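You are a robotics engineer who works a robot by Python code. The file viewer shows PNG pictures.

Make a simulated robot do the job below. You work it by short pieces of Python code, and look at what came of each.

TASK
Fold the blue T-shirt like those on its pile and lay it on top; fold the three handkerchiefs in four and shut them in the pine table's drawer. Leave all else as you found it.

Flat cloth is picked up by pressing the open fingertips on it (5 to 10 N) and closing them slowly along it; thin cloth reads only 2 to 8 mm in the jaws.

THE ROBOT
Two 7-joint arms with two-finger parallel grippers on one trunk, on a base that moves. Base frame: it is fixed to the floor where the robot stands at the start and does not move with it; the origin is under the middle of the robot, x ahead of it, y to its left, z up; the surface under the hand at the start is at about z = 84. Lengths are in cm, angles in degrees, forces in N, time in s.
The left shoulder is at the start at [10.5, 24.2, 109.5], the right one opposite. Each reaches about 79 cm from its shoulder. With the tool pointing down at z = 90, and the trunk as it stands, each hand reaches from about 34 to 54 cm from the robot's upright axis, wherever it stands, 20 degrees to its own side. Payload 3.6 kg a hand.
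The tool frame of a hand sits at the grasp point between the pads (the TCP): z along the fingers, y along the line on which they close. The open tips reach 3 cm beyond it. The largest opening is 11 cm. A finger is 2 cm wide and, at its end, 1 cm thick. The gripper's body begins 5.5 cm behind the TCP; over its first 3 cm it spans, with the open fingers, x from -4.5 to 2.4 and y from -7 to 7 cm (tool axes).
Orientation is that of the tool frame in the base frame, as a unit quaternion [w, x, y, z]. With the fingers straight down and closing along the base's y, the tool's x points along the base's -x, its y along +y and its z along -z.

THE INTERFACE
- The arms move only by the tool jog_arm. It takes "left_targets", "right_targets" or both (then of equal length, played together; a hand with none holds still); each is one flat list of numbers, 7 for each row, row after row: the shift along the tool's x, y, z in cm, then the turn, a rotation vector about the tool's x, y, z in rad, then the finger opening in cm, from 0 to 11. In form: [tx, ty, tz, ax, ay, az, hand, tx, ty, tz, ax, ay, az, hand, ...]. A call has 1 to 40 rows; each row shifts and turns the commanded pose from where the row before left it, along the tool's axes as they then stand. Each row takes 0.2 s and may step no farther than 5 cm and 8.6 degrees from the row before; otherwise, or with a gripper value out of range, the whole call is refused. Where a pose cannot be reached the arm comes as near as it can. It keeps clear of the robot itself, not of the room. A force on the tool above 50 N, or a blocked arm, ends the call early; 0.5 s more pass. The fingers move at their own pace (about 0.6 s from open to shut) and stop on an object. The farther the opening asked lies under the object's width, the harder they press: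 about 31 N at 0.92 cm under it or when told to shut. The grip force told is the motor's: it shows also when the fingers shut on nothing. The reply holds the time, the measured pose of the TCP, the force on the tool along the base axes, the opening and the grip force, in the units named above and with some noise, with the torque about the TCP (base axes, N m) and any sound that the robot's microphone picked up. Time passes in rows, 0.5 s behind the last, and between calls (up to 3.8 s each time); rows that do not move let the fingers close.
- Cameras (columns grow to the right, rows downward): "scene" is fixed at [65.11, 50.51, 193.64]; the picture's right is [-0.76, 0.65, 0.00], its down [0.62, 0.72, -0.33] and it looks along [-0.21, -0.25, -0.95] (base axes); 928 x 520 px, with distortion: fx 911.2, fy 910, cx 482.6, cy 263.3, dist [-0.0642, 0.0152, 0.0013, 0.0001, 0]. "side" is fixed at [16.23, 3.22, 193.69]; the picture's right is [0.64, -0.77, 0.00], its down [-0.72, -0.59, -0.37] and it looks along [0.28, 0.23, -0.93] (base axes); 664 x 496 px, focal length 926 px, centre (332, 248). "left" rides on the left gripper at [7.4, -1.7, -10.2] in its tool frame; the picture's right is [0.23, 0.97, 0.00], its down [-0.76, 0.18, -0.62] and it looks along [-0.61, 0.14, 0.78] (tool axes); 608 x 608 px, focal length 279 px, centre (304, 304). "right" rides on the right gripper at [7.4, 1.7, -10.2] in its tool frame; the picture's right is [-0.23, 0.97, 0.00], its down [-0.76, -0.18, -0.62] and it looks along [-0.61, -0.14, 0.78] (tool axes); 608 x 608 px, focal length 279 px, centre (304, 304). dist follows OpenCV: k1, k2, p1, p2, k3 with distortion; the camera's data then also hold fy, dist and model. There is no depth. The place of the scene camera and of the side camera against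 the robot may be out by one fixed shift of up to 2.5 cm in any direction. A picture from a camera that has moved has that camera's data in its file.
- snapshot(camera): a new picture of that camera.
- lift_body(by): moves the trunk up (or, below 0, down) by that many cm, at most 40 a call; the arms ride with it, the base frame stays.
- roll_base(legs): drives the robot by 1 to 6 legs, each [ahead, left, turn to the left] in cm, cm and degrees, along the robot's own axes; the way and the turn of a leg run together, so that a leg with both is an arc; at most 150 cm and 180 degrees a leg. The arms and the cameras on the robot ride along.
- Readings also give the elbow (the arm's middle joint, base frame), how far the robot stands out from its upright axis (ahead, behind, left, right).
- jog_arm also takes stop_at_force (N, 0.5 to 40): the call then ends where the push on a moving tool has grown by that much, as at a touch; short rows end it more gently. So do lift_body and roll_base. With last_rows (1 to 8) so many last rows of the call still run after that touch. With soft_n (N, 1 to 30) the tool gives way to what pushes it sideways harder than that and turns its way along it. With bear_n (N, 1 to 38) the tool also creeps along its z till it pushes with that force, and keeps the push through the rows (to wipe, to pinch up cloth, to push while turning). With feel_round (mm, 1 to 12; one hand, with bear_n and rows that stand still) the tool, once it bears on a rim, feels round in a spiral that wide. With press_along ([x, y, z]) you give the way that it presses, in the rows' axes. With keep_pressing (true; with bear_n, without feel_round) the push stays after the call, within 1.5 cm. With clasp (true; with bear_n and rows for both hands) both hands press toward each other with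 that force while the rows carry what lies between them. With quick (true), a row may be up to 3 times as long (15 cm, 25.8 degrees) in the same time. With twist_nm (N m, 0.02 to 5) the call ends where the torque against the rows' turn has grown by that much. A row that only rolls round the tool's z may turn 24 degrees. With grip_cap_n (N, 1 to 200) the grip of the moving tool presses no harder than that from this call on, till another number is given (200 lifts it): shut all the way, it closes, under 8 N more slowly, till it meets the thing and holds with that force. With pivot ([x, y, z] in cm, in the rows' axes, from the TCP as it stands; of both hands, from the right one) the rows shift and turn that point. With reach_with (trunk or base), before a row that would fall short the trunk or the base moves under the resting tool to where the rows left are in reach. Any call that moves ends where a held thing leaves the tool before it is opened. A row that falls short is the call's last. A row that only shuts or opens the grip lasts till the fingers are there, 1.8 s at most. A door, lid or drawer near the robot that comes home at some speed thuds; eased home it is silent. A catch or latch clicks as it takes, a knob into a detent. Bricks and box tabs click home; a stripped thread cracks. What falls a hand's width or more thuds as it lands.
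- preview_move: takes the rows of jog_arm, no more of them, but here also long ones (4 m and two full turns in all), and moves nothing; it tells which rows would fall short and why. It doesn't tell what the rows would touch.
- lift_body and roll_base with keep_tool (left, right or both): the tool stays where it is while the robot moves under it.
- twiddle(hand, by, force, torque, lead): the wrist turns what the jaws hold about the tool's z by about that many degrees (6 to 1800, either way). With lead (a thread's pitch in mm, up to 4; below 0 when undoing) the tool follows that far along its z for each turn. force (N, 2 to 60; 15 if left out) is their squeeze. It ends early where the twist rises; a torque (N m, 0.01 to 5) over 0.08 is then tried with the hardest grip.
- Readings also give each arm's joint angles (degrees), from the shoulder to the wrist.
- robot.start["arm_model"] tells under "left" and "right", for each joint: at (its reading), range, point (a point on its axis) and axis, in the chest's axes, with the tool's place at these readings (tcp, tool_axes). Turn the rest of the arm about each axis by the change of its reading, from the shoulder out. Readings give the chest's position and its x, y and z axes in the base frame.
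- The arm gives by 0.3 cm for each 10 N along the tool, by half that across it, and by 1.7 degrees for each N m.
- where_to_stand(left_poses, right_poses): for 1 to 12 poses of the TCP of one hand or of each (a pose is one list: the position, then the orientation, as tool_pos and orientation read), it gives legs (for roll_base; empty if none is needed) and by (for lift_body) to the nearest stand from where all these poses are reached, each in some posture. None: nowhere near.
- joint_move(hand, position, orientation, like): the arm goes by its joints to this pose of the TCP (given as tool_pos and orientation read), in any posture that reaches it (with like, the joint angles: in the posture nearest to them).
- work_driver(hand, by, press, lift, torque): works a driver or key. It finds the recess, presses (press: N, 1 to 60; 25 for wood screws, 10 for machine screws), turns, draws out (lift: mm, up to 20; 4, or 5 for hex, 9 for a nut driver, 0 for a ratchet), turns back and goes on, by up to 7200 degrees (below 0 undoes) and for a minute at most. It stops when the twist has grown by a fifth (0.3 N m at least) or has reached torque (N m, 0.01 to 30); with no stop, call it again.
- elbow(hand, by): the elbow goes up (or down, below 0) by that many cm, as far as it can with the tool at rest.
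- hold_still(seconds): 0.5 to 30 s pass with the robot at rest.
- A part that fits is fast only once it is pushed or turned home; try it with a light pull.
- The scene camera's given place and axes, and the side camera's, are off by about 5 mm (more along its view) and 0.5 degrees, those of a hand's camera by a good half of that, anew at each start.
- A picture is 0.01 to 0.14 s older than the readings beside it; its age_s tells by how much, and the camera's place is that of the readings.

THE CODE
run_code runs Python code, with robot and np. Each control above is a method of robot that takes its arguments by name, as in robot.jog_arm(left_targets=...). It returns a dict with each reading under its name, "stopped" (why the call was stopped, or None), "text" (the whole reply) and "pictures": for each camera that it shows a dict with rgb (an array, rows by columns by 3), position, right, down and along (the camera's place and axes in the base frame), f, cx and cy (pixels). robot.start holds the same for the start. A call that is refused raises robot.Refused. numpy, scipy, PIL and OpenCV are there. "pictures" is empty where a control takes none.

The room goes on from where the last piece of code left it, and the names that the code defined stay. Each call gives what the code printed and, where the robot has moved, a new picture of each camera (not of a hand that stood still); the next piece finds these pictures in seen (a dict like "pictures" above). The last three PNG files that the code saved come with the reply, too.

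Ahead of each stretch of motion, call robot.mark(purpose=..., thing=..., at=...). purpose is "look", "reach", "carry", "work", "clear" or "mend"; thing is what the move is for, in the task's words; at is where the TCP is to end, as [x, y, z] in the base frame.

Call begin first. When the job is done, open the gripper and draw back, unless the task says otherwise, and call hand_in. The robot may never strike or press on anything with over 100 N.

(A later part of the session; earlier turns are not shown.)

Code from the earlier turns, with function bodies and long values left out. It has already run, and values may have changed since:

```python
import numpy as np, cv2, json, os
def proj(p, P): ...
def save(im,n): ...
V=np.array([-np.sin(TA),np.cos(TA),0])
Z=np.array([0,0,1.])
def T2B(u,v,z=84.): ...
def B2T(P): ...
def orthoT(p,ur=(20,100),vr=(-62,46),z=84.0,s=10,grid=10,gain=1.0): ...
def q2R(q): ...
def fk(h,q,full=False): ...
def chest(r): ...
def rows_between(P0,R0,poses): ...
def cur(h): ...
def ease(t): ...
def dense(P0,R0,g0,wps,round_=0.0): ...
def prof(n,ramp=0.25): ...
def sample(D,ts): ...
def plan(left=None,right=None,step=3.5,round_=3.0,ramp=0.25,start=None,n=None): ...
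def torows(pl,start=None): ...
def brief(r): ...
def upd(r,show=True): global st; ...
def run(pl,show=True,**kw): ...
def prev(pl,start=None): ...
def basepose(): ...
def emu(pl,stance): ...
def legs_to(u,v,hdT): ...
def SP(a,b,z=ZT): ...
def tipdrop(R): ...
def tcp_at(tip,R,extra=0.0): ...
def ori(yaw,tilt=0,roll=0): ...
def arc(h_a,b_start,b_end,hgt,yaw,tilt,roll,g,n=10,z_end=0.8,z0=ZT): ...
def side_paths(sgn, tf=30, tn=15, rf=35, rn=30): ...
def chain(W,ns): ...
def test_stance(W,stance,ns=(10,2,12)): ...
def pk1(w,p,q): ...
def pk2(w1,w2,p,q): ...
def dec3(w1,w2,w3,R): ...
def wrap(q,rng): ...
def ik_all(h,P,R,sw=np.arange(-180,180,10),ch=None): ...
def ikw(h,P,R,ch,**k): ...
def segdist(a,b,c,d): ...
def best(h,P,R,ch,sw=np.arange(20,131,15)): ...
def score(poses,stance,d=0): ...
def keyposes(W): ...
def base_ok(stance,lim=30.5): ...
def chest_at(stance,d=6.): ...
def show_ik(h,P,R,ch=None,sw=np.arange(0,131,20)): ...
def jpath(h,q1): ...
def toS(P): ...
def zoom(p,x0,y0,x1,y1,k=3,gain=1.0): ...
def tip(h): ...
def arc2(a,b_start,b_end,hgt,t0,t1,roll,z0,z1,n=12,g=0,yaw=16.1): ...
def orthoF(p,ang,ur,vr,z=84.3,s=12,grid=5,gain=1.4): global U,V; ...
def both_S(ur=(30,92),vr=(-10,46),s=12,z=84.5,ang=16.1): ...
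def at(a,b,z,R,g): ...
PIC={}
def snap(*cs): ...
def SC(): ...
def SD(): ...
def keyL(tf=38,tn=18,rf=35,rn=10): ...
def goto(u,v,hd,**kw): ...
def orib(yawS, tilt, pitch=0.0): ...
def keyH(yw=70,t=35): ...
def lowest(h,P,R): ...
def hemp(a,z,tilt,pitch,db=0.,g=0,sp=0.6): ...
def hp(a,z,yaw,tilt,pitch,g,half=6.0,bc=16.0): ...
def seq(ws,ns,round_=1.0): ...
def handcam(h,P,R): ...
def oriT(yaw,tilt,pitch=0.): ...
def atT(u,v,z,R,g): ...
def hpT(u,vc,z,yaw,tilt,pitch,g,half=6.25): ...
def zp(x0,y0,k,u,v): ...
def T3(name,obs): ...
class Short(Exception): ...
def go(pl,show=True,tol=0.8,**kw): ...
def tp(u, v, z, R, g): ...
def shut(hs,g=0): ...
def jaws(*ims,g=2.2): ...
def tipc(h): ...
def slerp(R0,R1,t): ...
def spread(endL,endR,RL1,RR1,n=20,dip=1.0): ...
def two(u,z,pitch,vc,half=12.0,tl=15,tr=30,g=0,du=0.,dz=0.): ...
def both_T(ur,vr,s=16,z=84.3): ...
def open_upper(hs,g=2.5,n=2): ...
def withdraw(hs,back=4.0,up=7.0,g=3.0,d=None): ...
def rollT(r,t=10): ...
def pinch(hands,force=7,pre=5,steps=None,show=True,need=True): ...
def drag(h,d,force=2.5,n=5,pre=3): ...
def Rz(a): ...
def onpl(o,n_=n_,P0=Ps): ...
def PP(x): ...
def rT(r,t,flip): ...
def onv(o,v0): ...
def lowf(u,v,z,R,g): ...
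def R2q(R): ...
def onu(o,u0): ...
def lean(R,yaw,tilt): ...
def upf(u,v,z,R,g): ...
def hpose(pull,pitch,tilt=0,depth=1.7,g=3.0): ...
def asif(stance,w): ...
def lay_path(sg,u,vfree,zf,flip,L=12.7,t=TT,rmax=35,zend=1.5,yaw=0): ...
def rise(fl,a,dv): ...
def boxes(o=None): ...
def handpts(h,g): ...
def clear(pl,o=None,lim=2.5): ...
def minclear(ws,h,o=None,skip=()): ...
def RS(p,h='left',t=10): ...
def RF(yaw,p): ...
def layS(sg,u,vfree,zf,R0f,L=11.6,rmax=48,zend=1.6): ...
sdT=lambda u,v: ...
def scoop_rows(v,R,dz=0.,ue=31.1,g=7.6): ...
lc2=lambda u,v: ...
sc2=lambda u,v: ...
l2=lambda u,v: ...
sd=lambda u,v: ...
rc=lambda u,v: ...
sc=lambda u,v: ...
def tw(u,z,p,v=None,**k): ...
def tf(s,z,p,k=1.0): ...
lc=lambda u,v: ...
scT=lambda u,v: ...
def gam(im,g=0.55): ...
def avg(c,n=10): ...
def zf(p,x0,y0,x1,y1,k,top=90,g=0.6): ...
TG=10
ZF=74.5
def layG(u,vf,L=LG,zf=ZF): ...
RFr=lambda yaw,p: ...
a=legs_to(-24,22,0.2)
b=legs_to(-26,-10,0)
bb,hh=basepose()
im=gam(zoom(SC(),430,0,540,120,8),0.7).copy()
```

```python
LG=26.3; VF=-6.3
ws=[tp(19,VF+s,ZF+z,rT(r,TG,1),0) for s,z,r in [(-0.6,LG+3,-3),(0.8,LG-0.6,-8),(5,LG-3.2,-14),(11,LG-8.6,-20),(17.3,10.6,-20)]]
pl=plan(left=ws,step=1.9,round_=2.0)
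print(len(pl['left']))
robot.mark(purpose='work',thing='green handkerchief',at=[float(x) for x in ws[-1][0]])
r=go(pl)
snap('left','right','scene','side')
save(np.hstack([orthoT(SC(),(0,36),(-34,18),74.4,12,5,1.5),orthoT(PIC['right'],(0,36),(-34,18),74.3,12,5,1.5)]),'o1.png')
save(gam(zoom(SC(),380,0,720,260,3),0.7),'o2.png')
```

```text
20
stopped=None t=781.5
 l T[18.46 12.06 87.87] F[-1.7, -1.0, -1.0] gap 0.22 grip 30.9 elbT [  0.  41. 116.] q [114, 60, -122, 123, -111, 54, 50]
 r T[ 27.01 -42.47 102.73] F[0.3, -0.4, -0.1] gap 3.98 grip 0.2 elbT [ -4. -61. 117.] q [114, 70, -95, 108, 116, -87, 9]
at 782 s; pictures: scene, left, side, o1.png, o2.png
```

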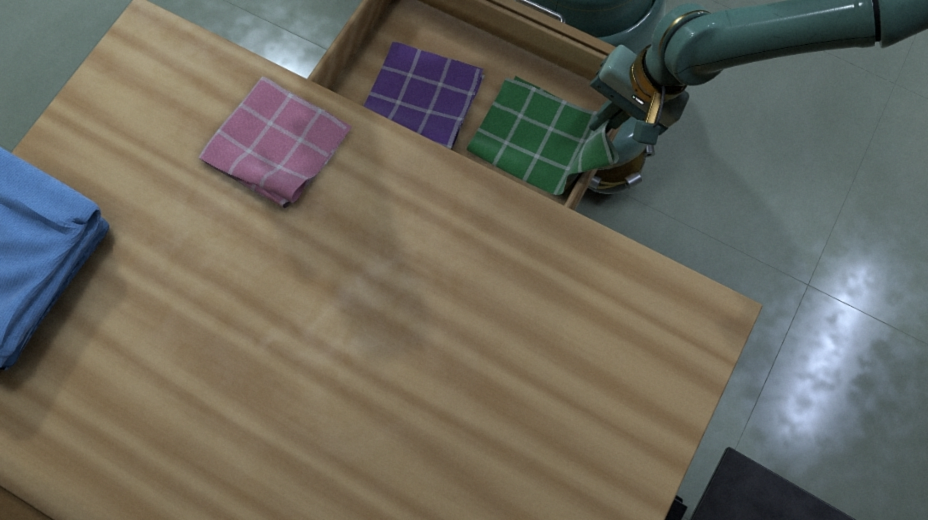

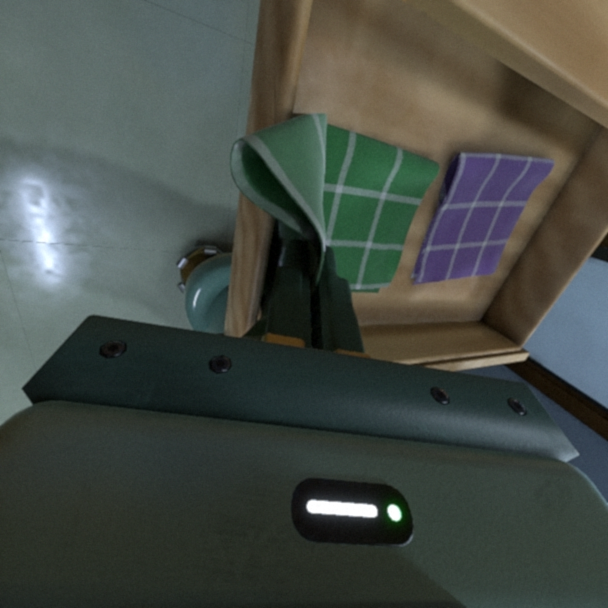

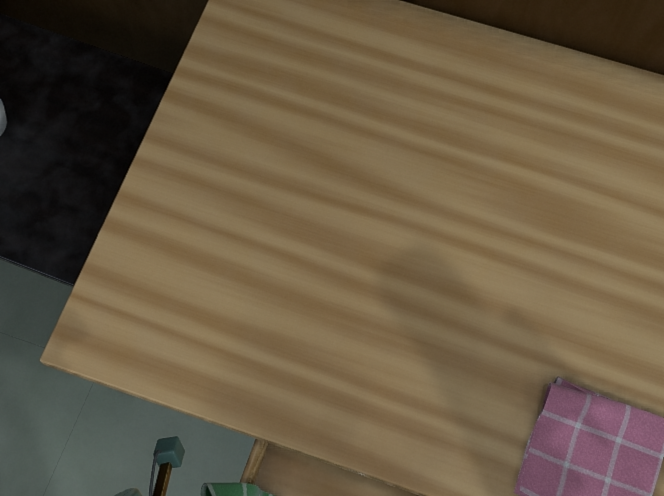

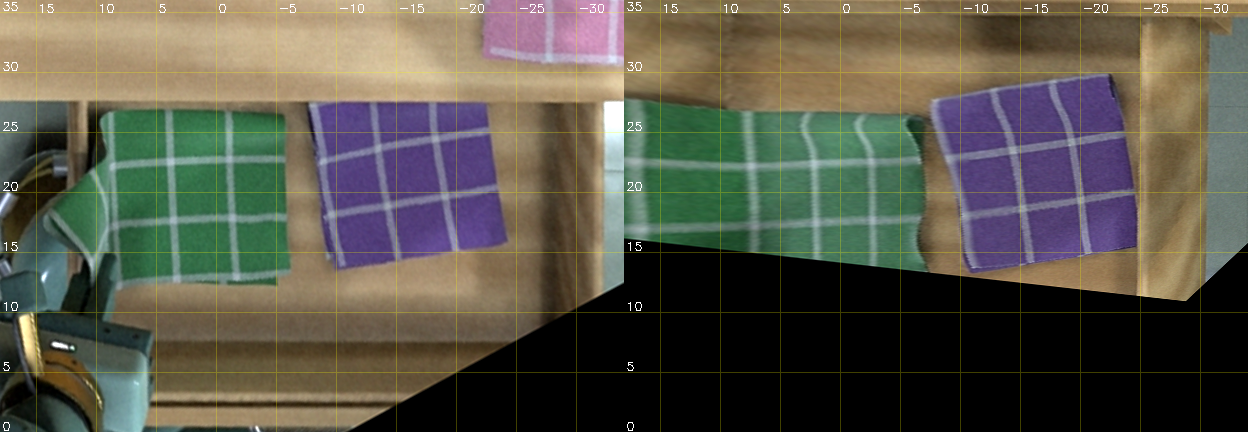

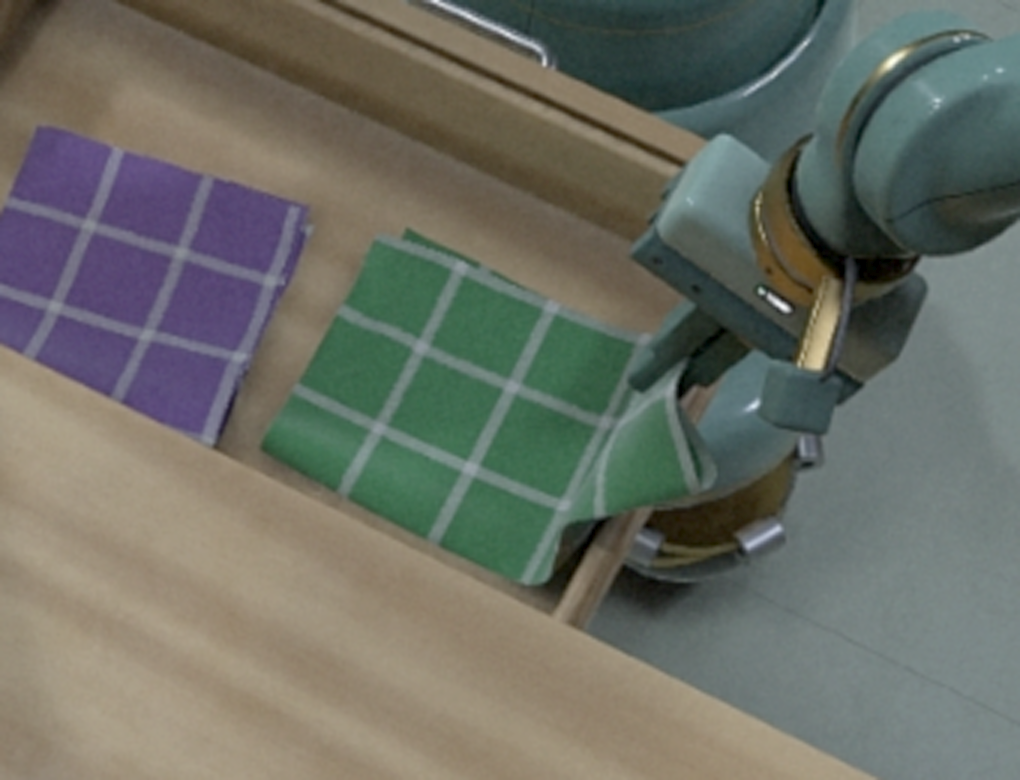

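```python
save(orthoT(PIC['left'],(5,33),(-14,14),74.7,20,5,1.4),'o1.png')
def retG(u,vt):
    return [tp(uu,v,ZF+z,rT(r,TG,1),0) for uu,v,z,r in [(19.2,7.8,11.0,3),(19.5,3.6,9.2,22),(u,0.0,5.8,38),(u,vt,2.4,48)]]
ws=retG(19.7,-2.3)
pl=plan(left=ws,step=2.6,round_=2.0); print(len(pl['left']),prev(pl)); clear(pl)
```

```text
15 every row is in reach
left {('fing', 'floor'): (1.7, 14), ('body', 'floor'): (2.5, 14)}
at 782 s; pictures: scene, side, o1.png
```

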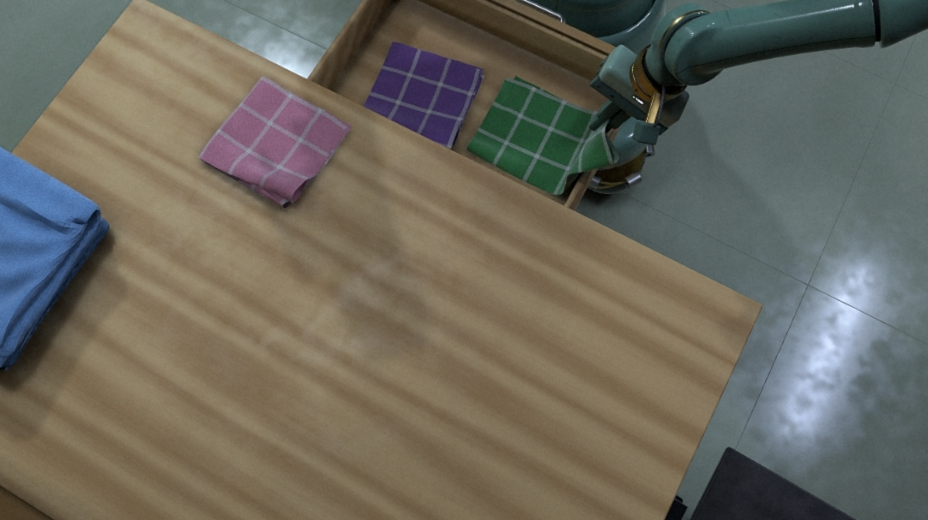

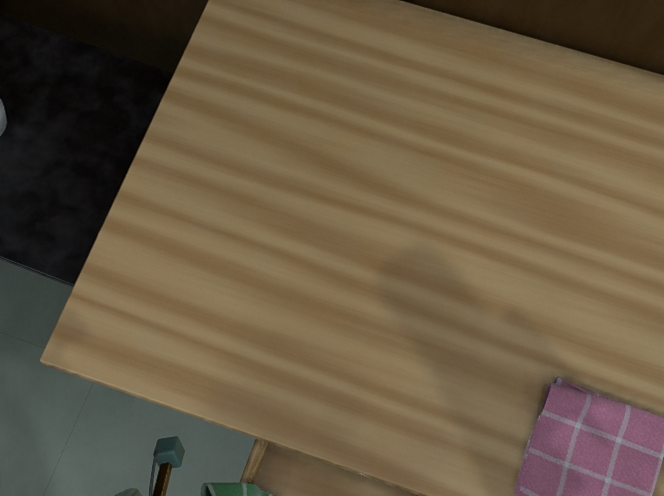

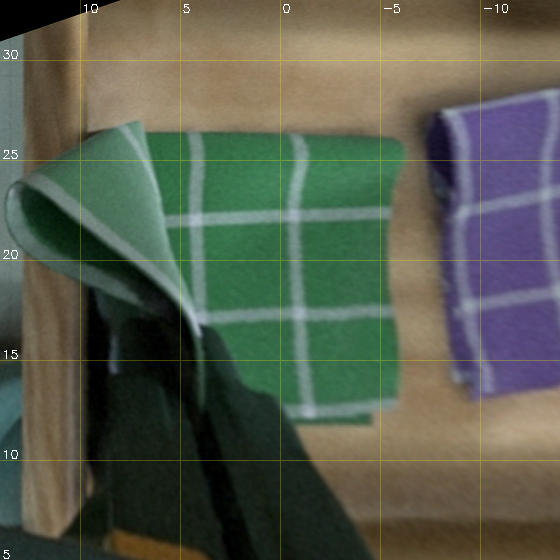

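```python
ws=retG(19.5,-2.1)
pl=plan(left=ws,step=2.6,round_=2.0)
robot.mark(purpose='work',thing='green handkerchief',at=[float(x) for x in ws[-1][0]])
r=go(pl)
snap('left','right','scene','side')
save(np.hstack([orthoT(SC(),(5,33),(-14,14),74.8,18,5,1.5),orthoT(PIC['left'],(5,33),(-14,14),75.0,18,5,1.5)]),'o1.png')
save(gam(zoom(SC(),380,0,720,260,3),0.7),'o2.png')
```

```text
stopped=None t=785.2
 l T[19.   -4.35 79.01] F[1.6, 1.5, 0.2] gap 0.22 grip 31.2 elbT [ 11.   3. 111.] q [99, -19, -135, 73, -126, 115, 48]
 r T[ 27.   -42.49 102.74] F[0.7, -0.3, 0.3] gap 3.98 grip 0.1 elbT [ -4. -61. 117.] q [115, 70, -94, 108, 117, -87, 9]
at 785 s; pictures: scene, left, side, o1.png, o2.png
```

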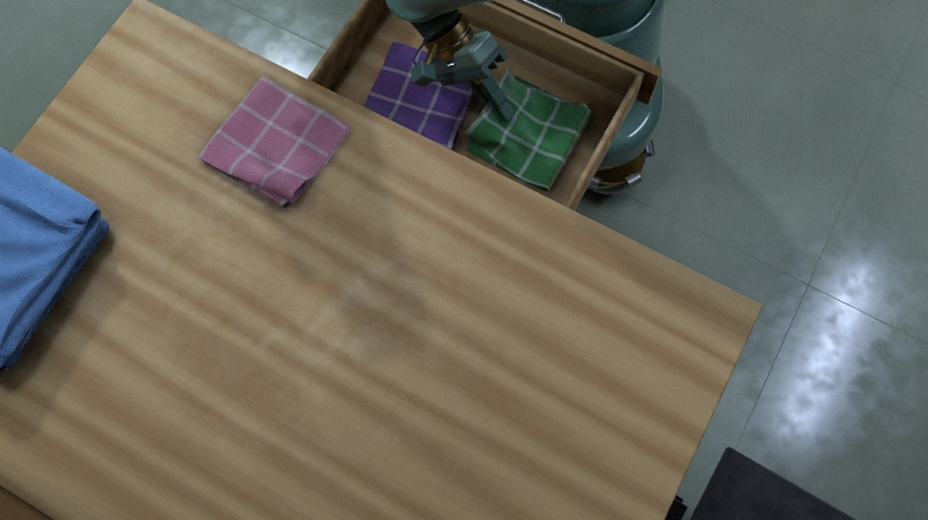

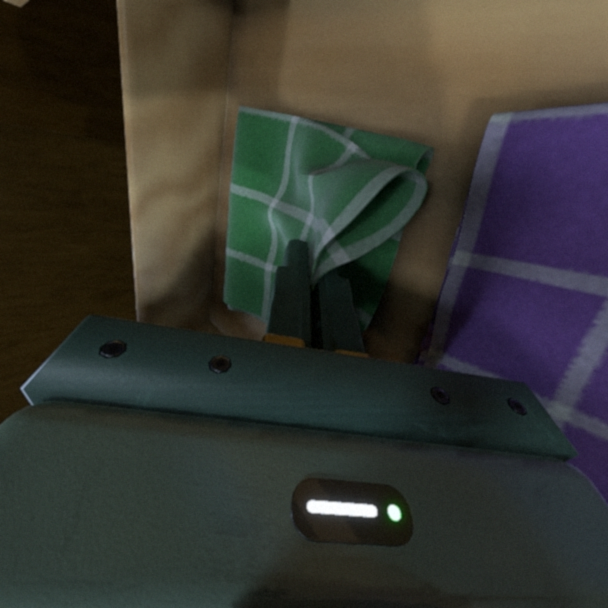

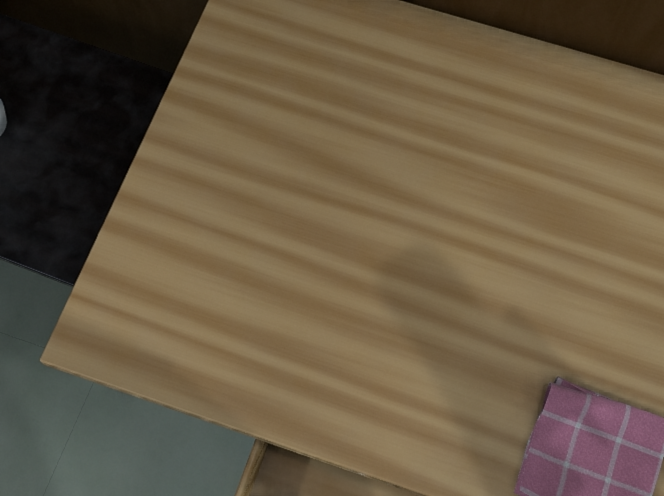

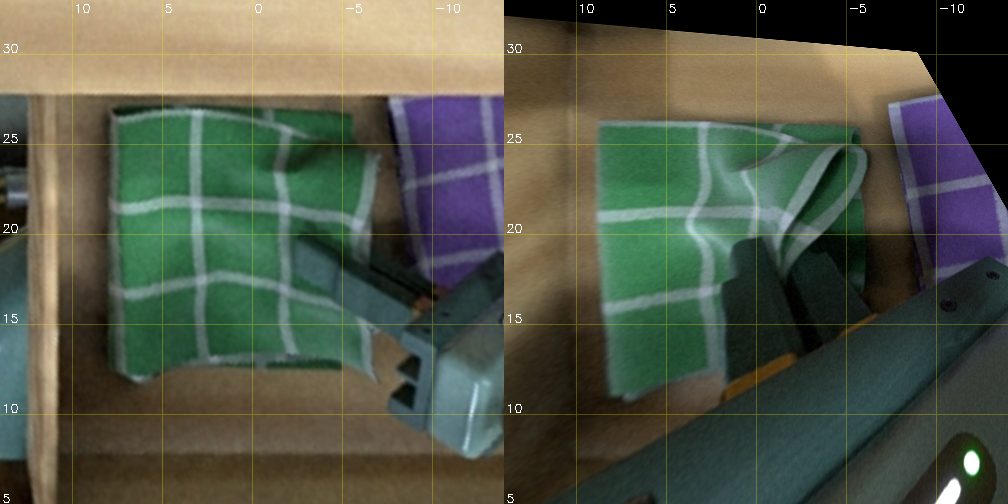

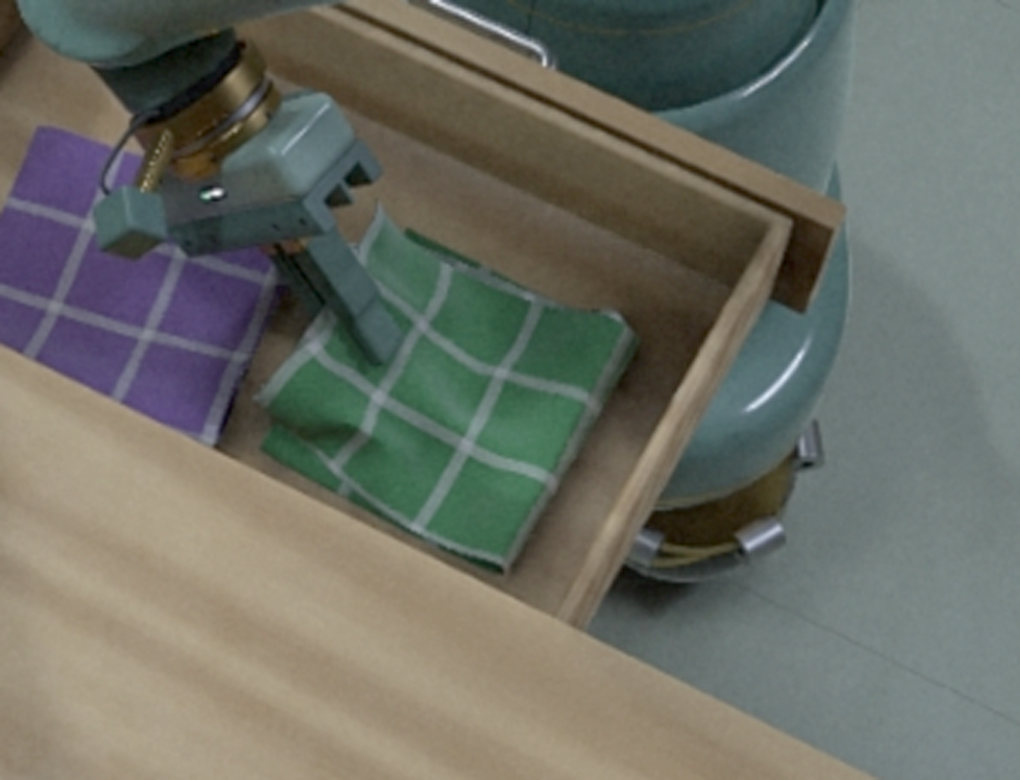

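```python
p0=open_upper(['left'],2.5,2)
P1,R1,_=p0['left'][-1]
print(B2T(P1))
ws=[(P1-V*2.2+Z*0.2,R1,2.5),(P1-V*4.0+Z*1.0,rT(45,TG,1),2.5),(P1-V*4.2+Z*5,rT(35,TG,1),2.5),tp(19,0,90,rT(10,TG,1),2.5),tp(19,12,96,rT(-5,TG,1),2.5)]
p1=plan(left=ws,step=3.2,round_=1.5,start={'left':p0['left'][-1]})
pl={'left':p0['left']+[p0['left'][-1]]+p1['left']}
print(len(pl['left']),prev(pl)); clear(pl)
```

```text
[18.99690703 -3.67572224 79.74681959]
15 every row is in reach
left {('fing', 'floor'): (1.7, 2)}
at 785 s; pictures: scene, side
```

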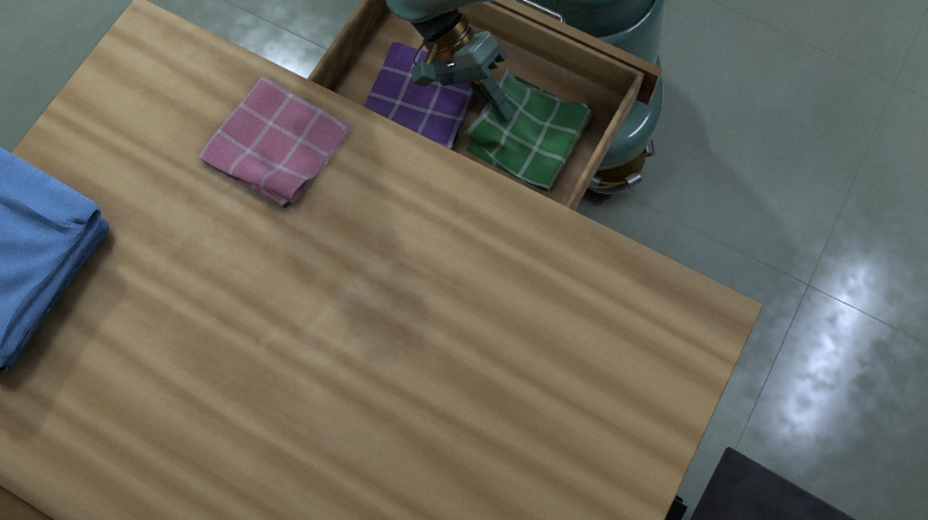

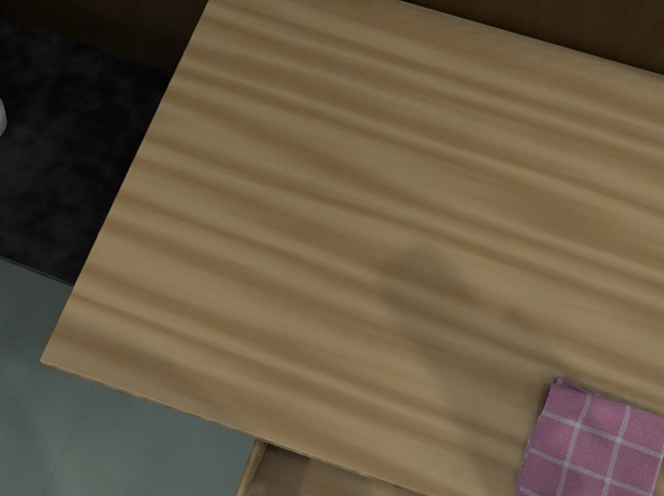

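```python
ws=[(P1-V*2.2+Z*0.2,R1,2.5),(P1-V*4.0+Z*1.0,rT(45,TG,1),2.5),(P1-V*4.2+Z*6,rT(35,TG,1),2.5)]
p1=plan(left=ws,step=2.2,round_=1.5,start={'left':p0['left'][-1]})
pl={'left':p0['left']+[p0['left'][-1]]+p1['left']}
robot.mark(purpose='clear',thing='green handkerchief',at=[float(x) for x in ws[-1][0]])
r=go(pl)
snap('left','right','scene','side')
save(np.hstack([orthoT(SC(),(5,33),(-14,14),74.8,18,5,1.5),orthoT(PIC['left'],(5,33),(-14,14),75.0,18,5,1.5)]),'o1.png')
save(gam(zoom(SC(),380,0,720,260,3),0.7),'o2.png')
```

```text
stopped=None t=787.3
 l T[18.96 -7.89 85.66] F[1.2, 0.8, -0.3] gap 2.51 grip 0.1 elbT [ 13.   7. 114.] q [104, -10, -118, 83, -134, 121, 48]
 r T[ 27.02 -42.49 102.71] F[0.8, -0.1, 0.0] gap 3.98 grip 0.0 elbT [ -4. -61. 117.] q [115, 70, -94, 108, 117, -87, 9]
at 787 s; pictures: scene, left, side, o1.png, o2.png
```

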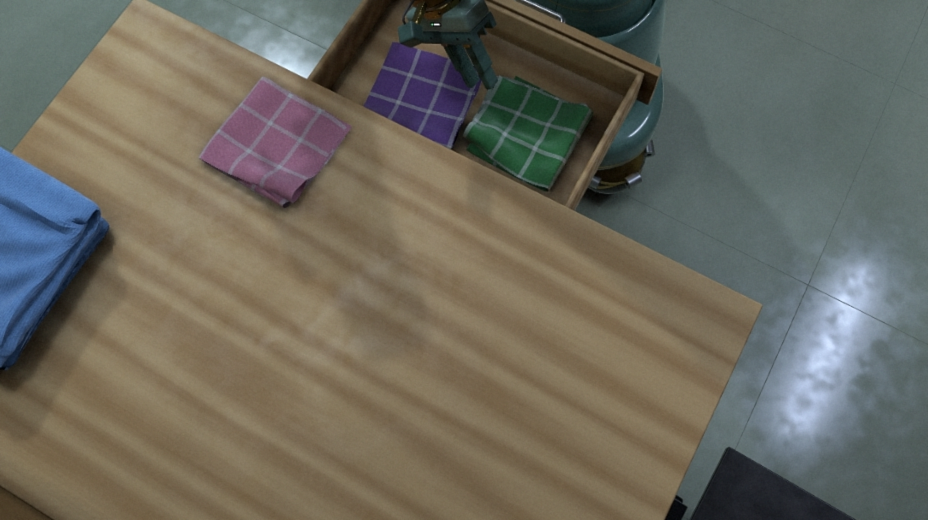

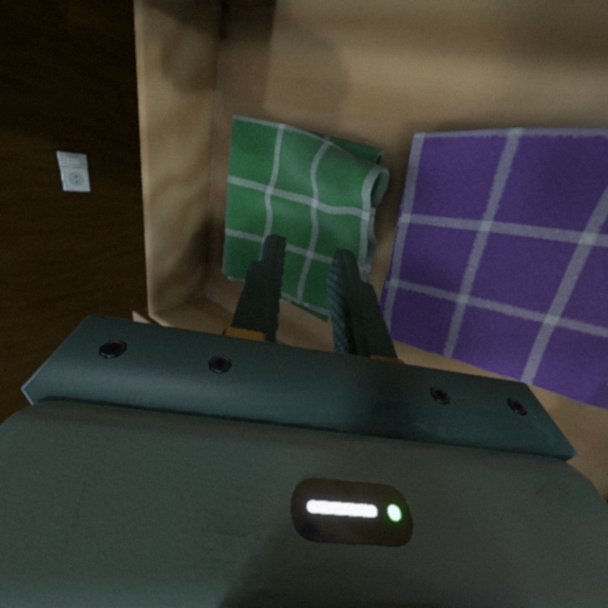

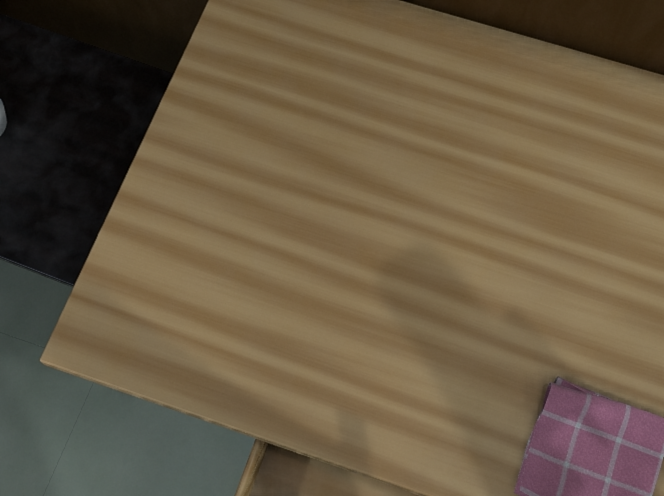

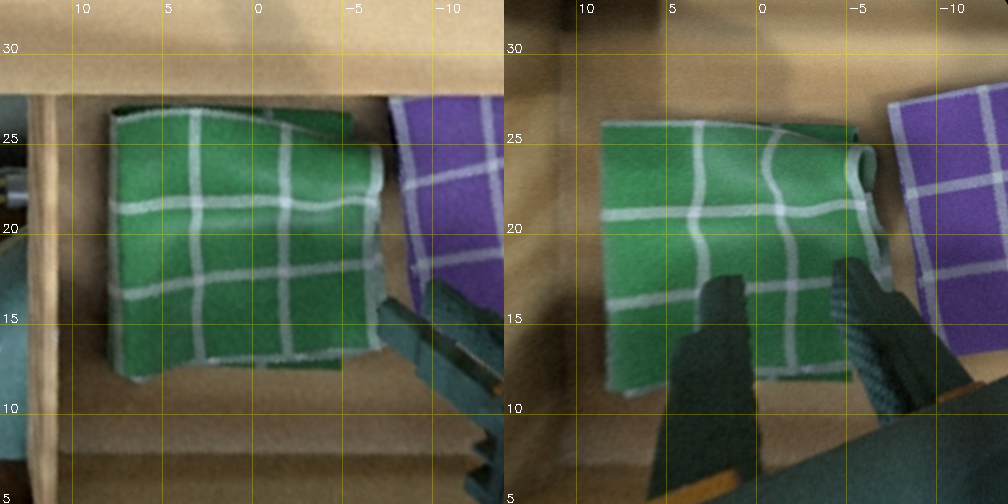

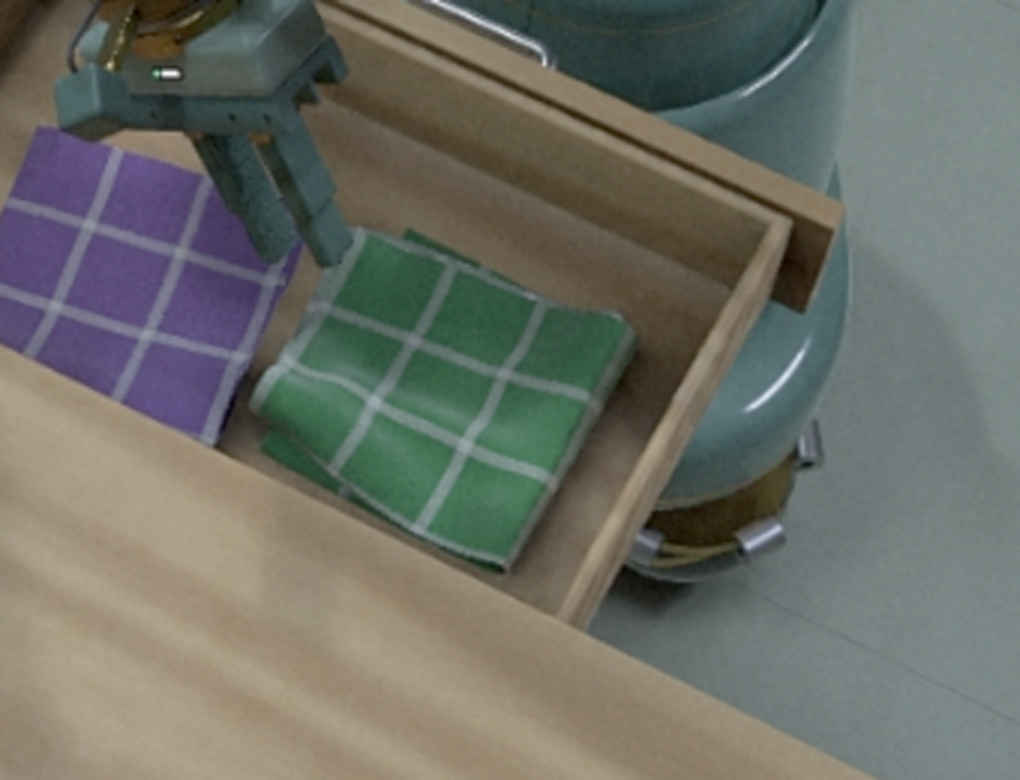

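```python
p=avg('left',6); q=avg('scene',4); pr=avg('right',6)
save(zf(p,300,120,420,290,6,140,0.7),'o1.png')
save(zf(q,450,90,530,170,10,160,0.8),'o2.png')
save(zf(pr,440,170,608,330,5,160,0.8),'o3.png')
```

```text
at 787 s; pictures: o1.png, o2.png, o3.png
```

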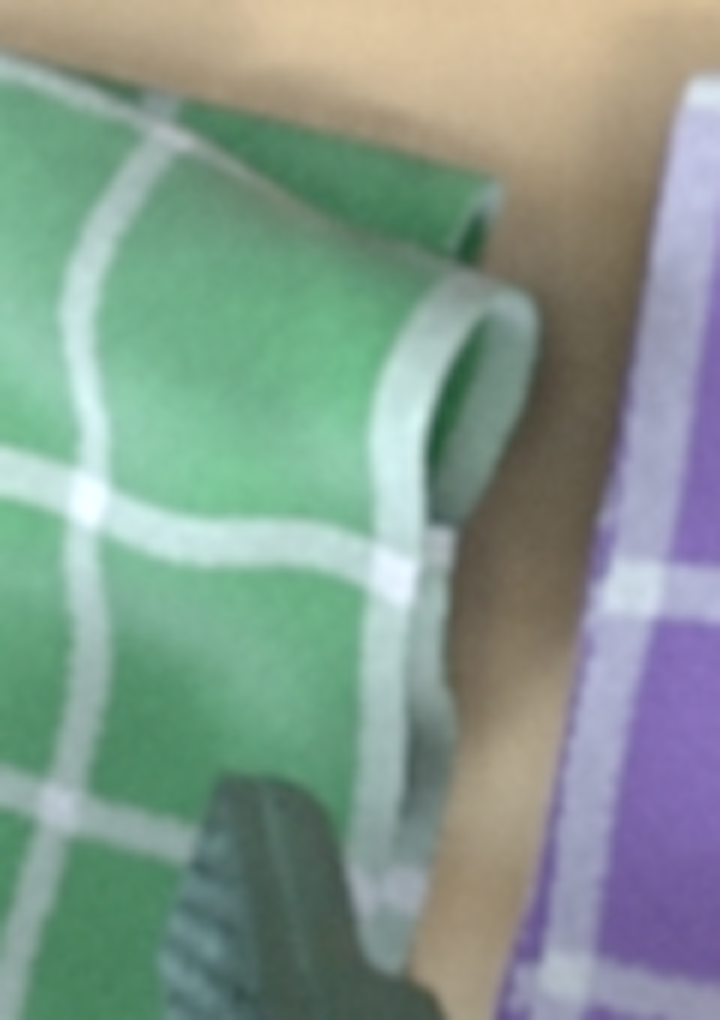

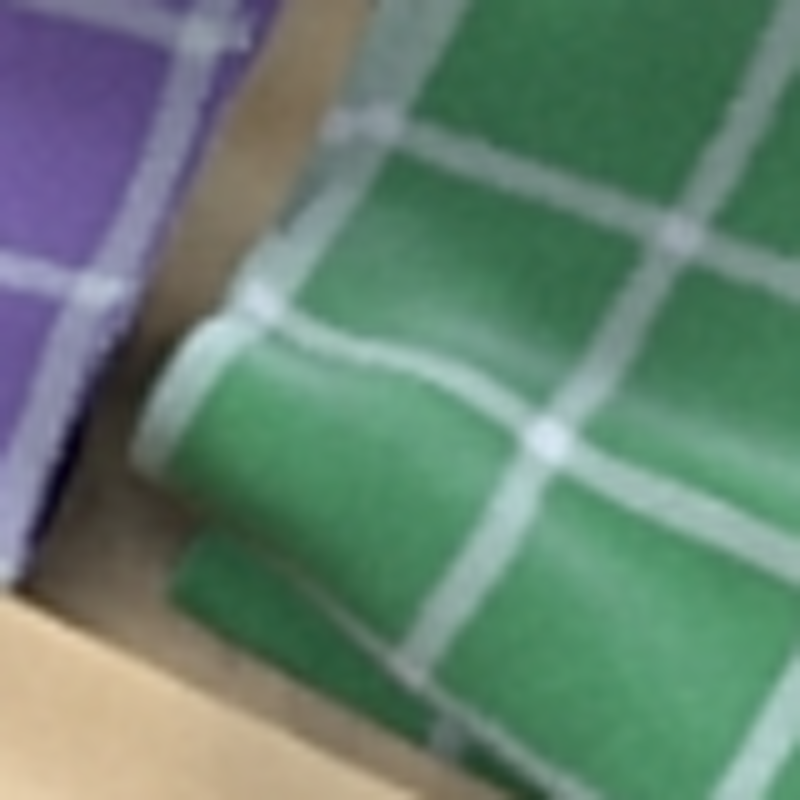

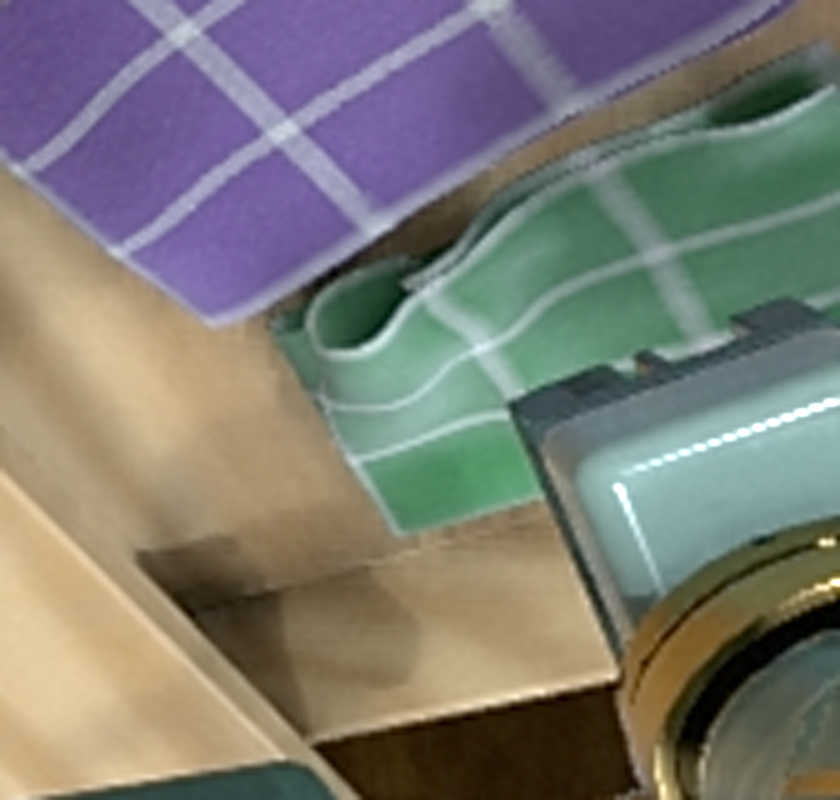

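```python
L_=lambda x,y:(p,)+zp(300,120,6,x,y); S_=lambda x,y:(q,)+zp(450,90,10,x,y); R_=lambda x,y:(pr,)+zp(440,170,5,x,y)
T3('hem stripe1',[L_(395,578),S_(260,300),R_(428,292)])
T3('cross1',[L_(88,500),S_(545,440),R_(482,348)])
T3('hem stripe2',[L_(365,885),S_(378,122),R_(598,172)])
T3('cross2',[L_(58,805),S_(680,238),R_(655,255)])
T3('loop top',[L_(395,430),R_(360,355)])
T3('low corner',[L_(498,188),S_(172,595),R_(272,325)])
```

```text
hem stripe1 [22.1 -6.3 75.5] [0.5  0.13 0.42]
cross1 [21.7 -1.7 74.8] [0.58 0.18 0.44]
hem stripe2 [17.8 -6.6 73.9] [0.42 0.14 0.3 ]
cross2 [17.3 -1.8 73.8] [0.6  0.18 0.44]
loop top [23.9 -6.  76.4] [0.61 0.61]
low corner [26.2 -5.5 73.7] [0.42 0.17 0.37]
at 787 s; pictures: none, as the robot has not moved
```

```python
Rp=rT(12,12,1)
ws=[tp(20.6,-4.8,79.8,rT(18,11,1),1.4),tp(21.5,-4.4,77.4,Rp,1.4)]
p1=plan(left=ws,step=2.5,round_=1.0)
w2=[tp(22.1,-4.3,76.4,Rp,1.4),tp(22.6,-4.3,75.6,Rp,1.4),tp(22.9,-4.3,75.0,Rp,1.4),tp(23.0,-4.3,74.5,Rp,1.4),tp(23.0,-4.3,74.1,Rp,1.4),tp(23.0,-4.3,73.7,Rp,1.4)]
clear({'left':p1['left']+w2})
print(prev({'left':p1['left']+w2}))
```

```text
left {('fing', 'floor'): (-0.6, 11), ('cam', 'slab'): (2.3, 11)}
every row is in reach
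at 787 s; pictures: scene, side
```

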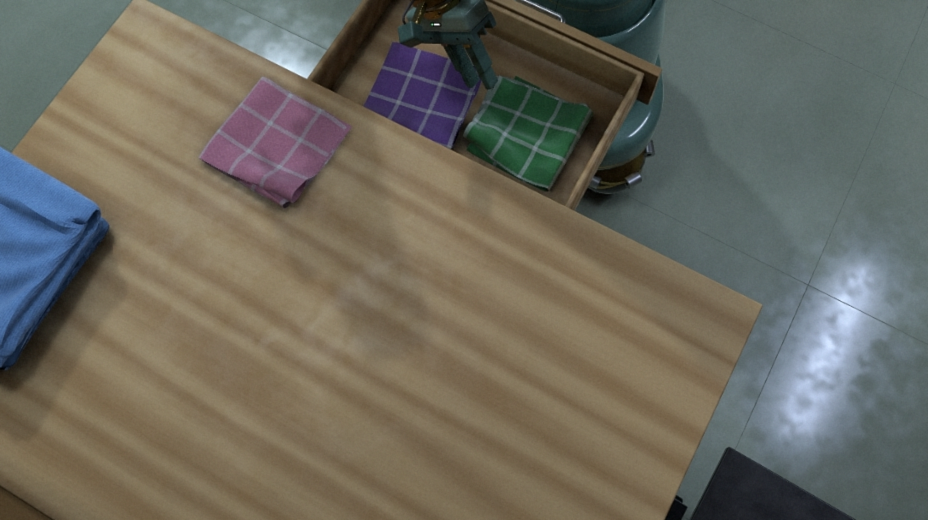

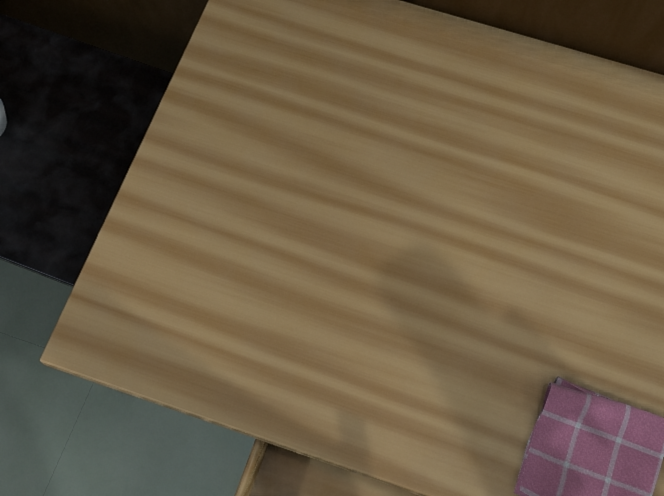

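```python
robot.mark(purpose='work',thing='green handkerchief',at=[float(x) for x in w2[3][0]])
r=go(p1,show=False)
r=run({'left':w2},stop_at_force=2.5)
print(B2T(tipc('left')))
snap('left','right','scene')
save(gam(zoom(SC(),380,0,720,260,3),0.7),'o2.png')
```

```text
stopped=stopped in row 5 (left hand): the force on the tool changed by as much as was asked; the commanded pose now lies on the row's line, as far along as the tool got t=790.9
 l T[22.4  -4.94 77.92] F[0.0, 0.3, 0.7] gap 1.41 grip 0.0 elbT [ 13.  18. 107.] q [90, 10, -110, 91, -144, 96, 58]
 r T[ 26.99 -42.48 102.73] F[0.5, -0.4, 0.0] gap 3.98 grip 0.0 elbT [ -4. -61. 117.] q [115, 70, -94, 108, 117, -87, 9]
[23.0355491  -4.33493629 75.05077901]
at 791 s; pictures: scene, left, side, o2.png
```

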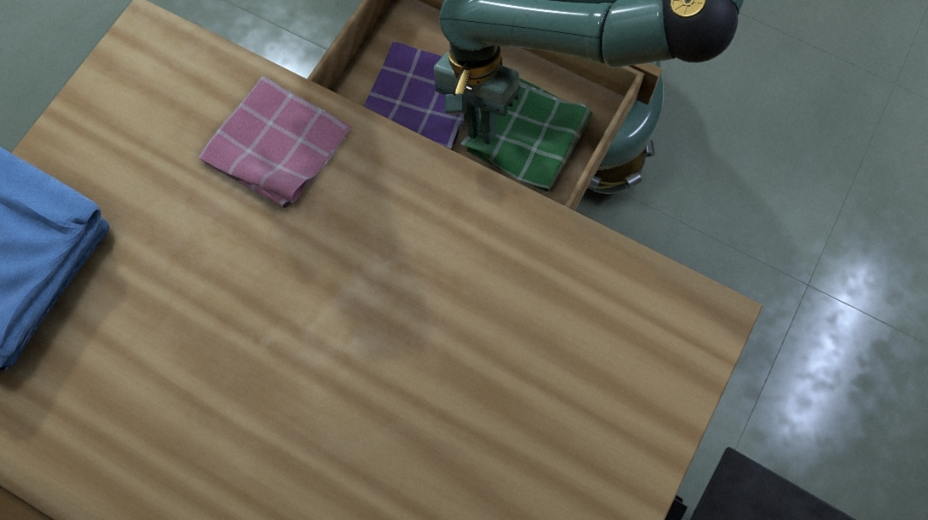

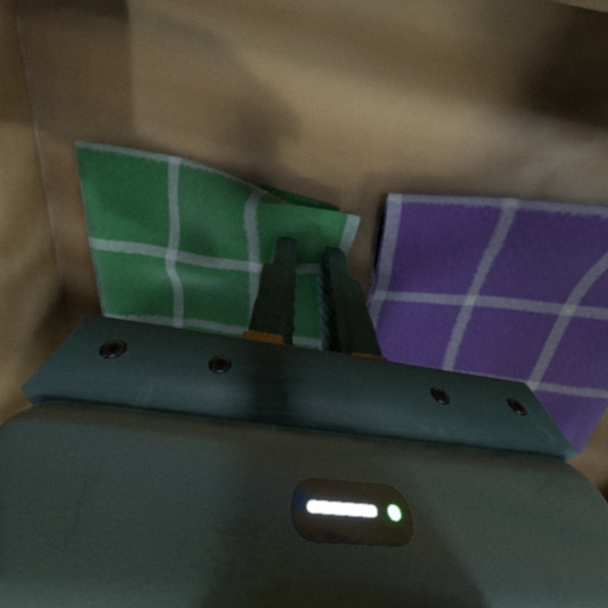

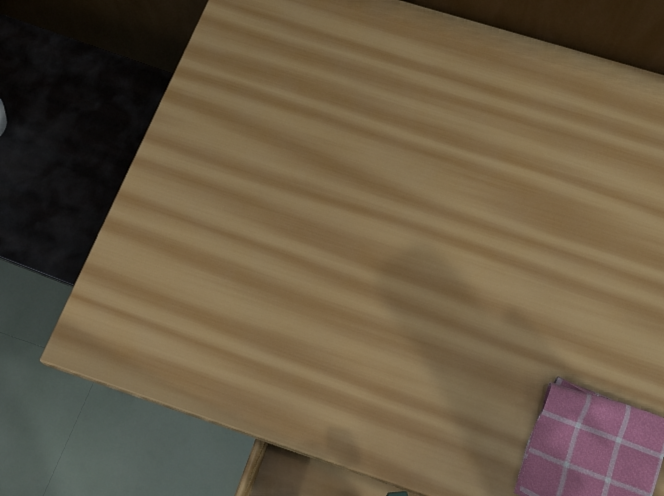

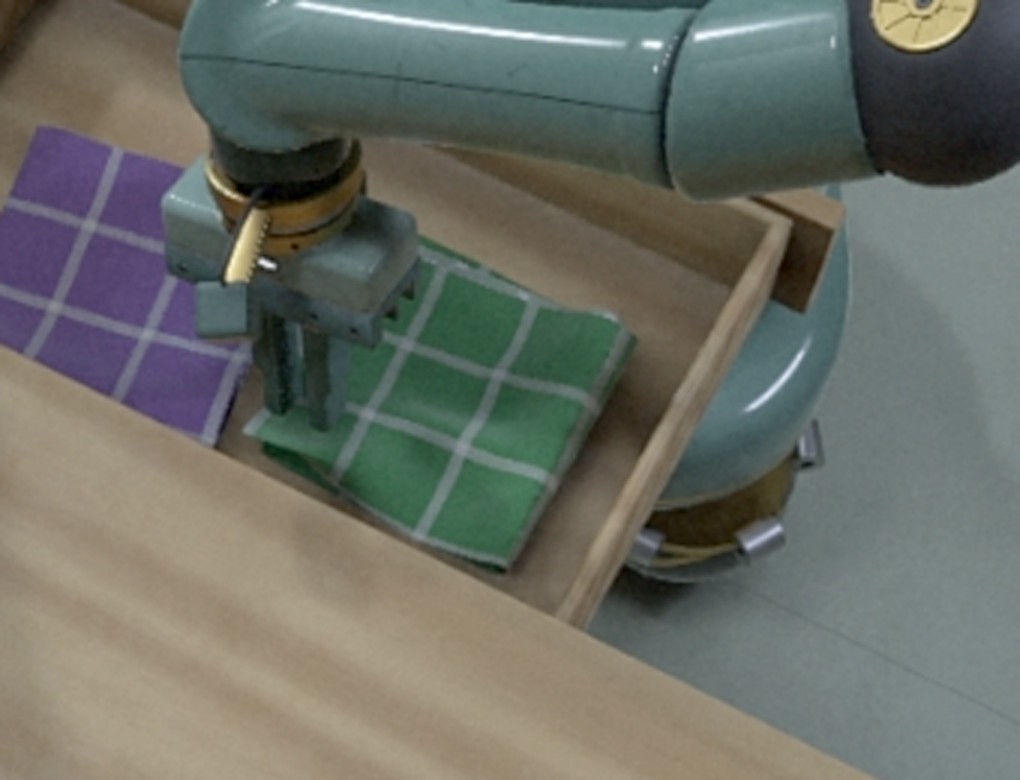

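```python
snap('scene','side','right')
save(np.hstack([orthoT(SC(),(28,54),(-46,-12),84.4,16,5,1.5),orthoT(SD(),(28,54),(-46,-12),84.4,16,5,1.5),orthoT(PIC['right'],(28,54),(-46,-12),84.3,16,5,1.5)]),'o1.png')
q=avg('scene',4); save(zf(q,185,60,365,220,5,200,0.9),'o2.png')
q=avg('side',4); save(zf(q,500,360,664,496,5,160,0.9),'o3.png')
```

```text
at 791 s; pictures: o1.png, o2.png, o3.png
```

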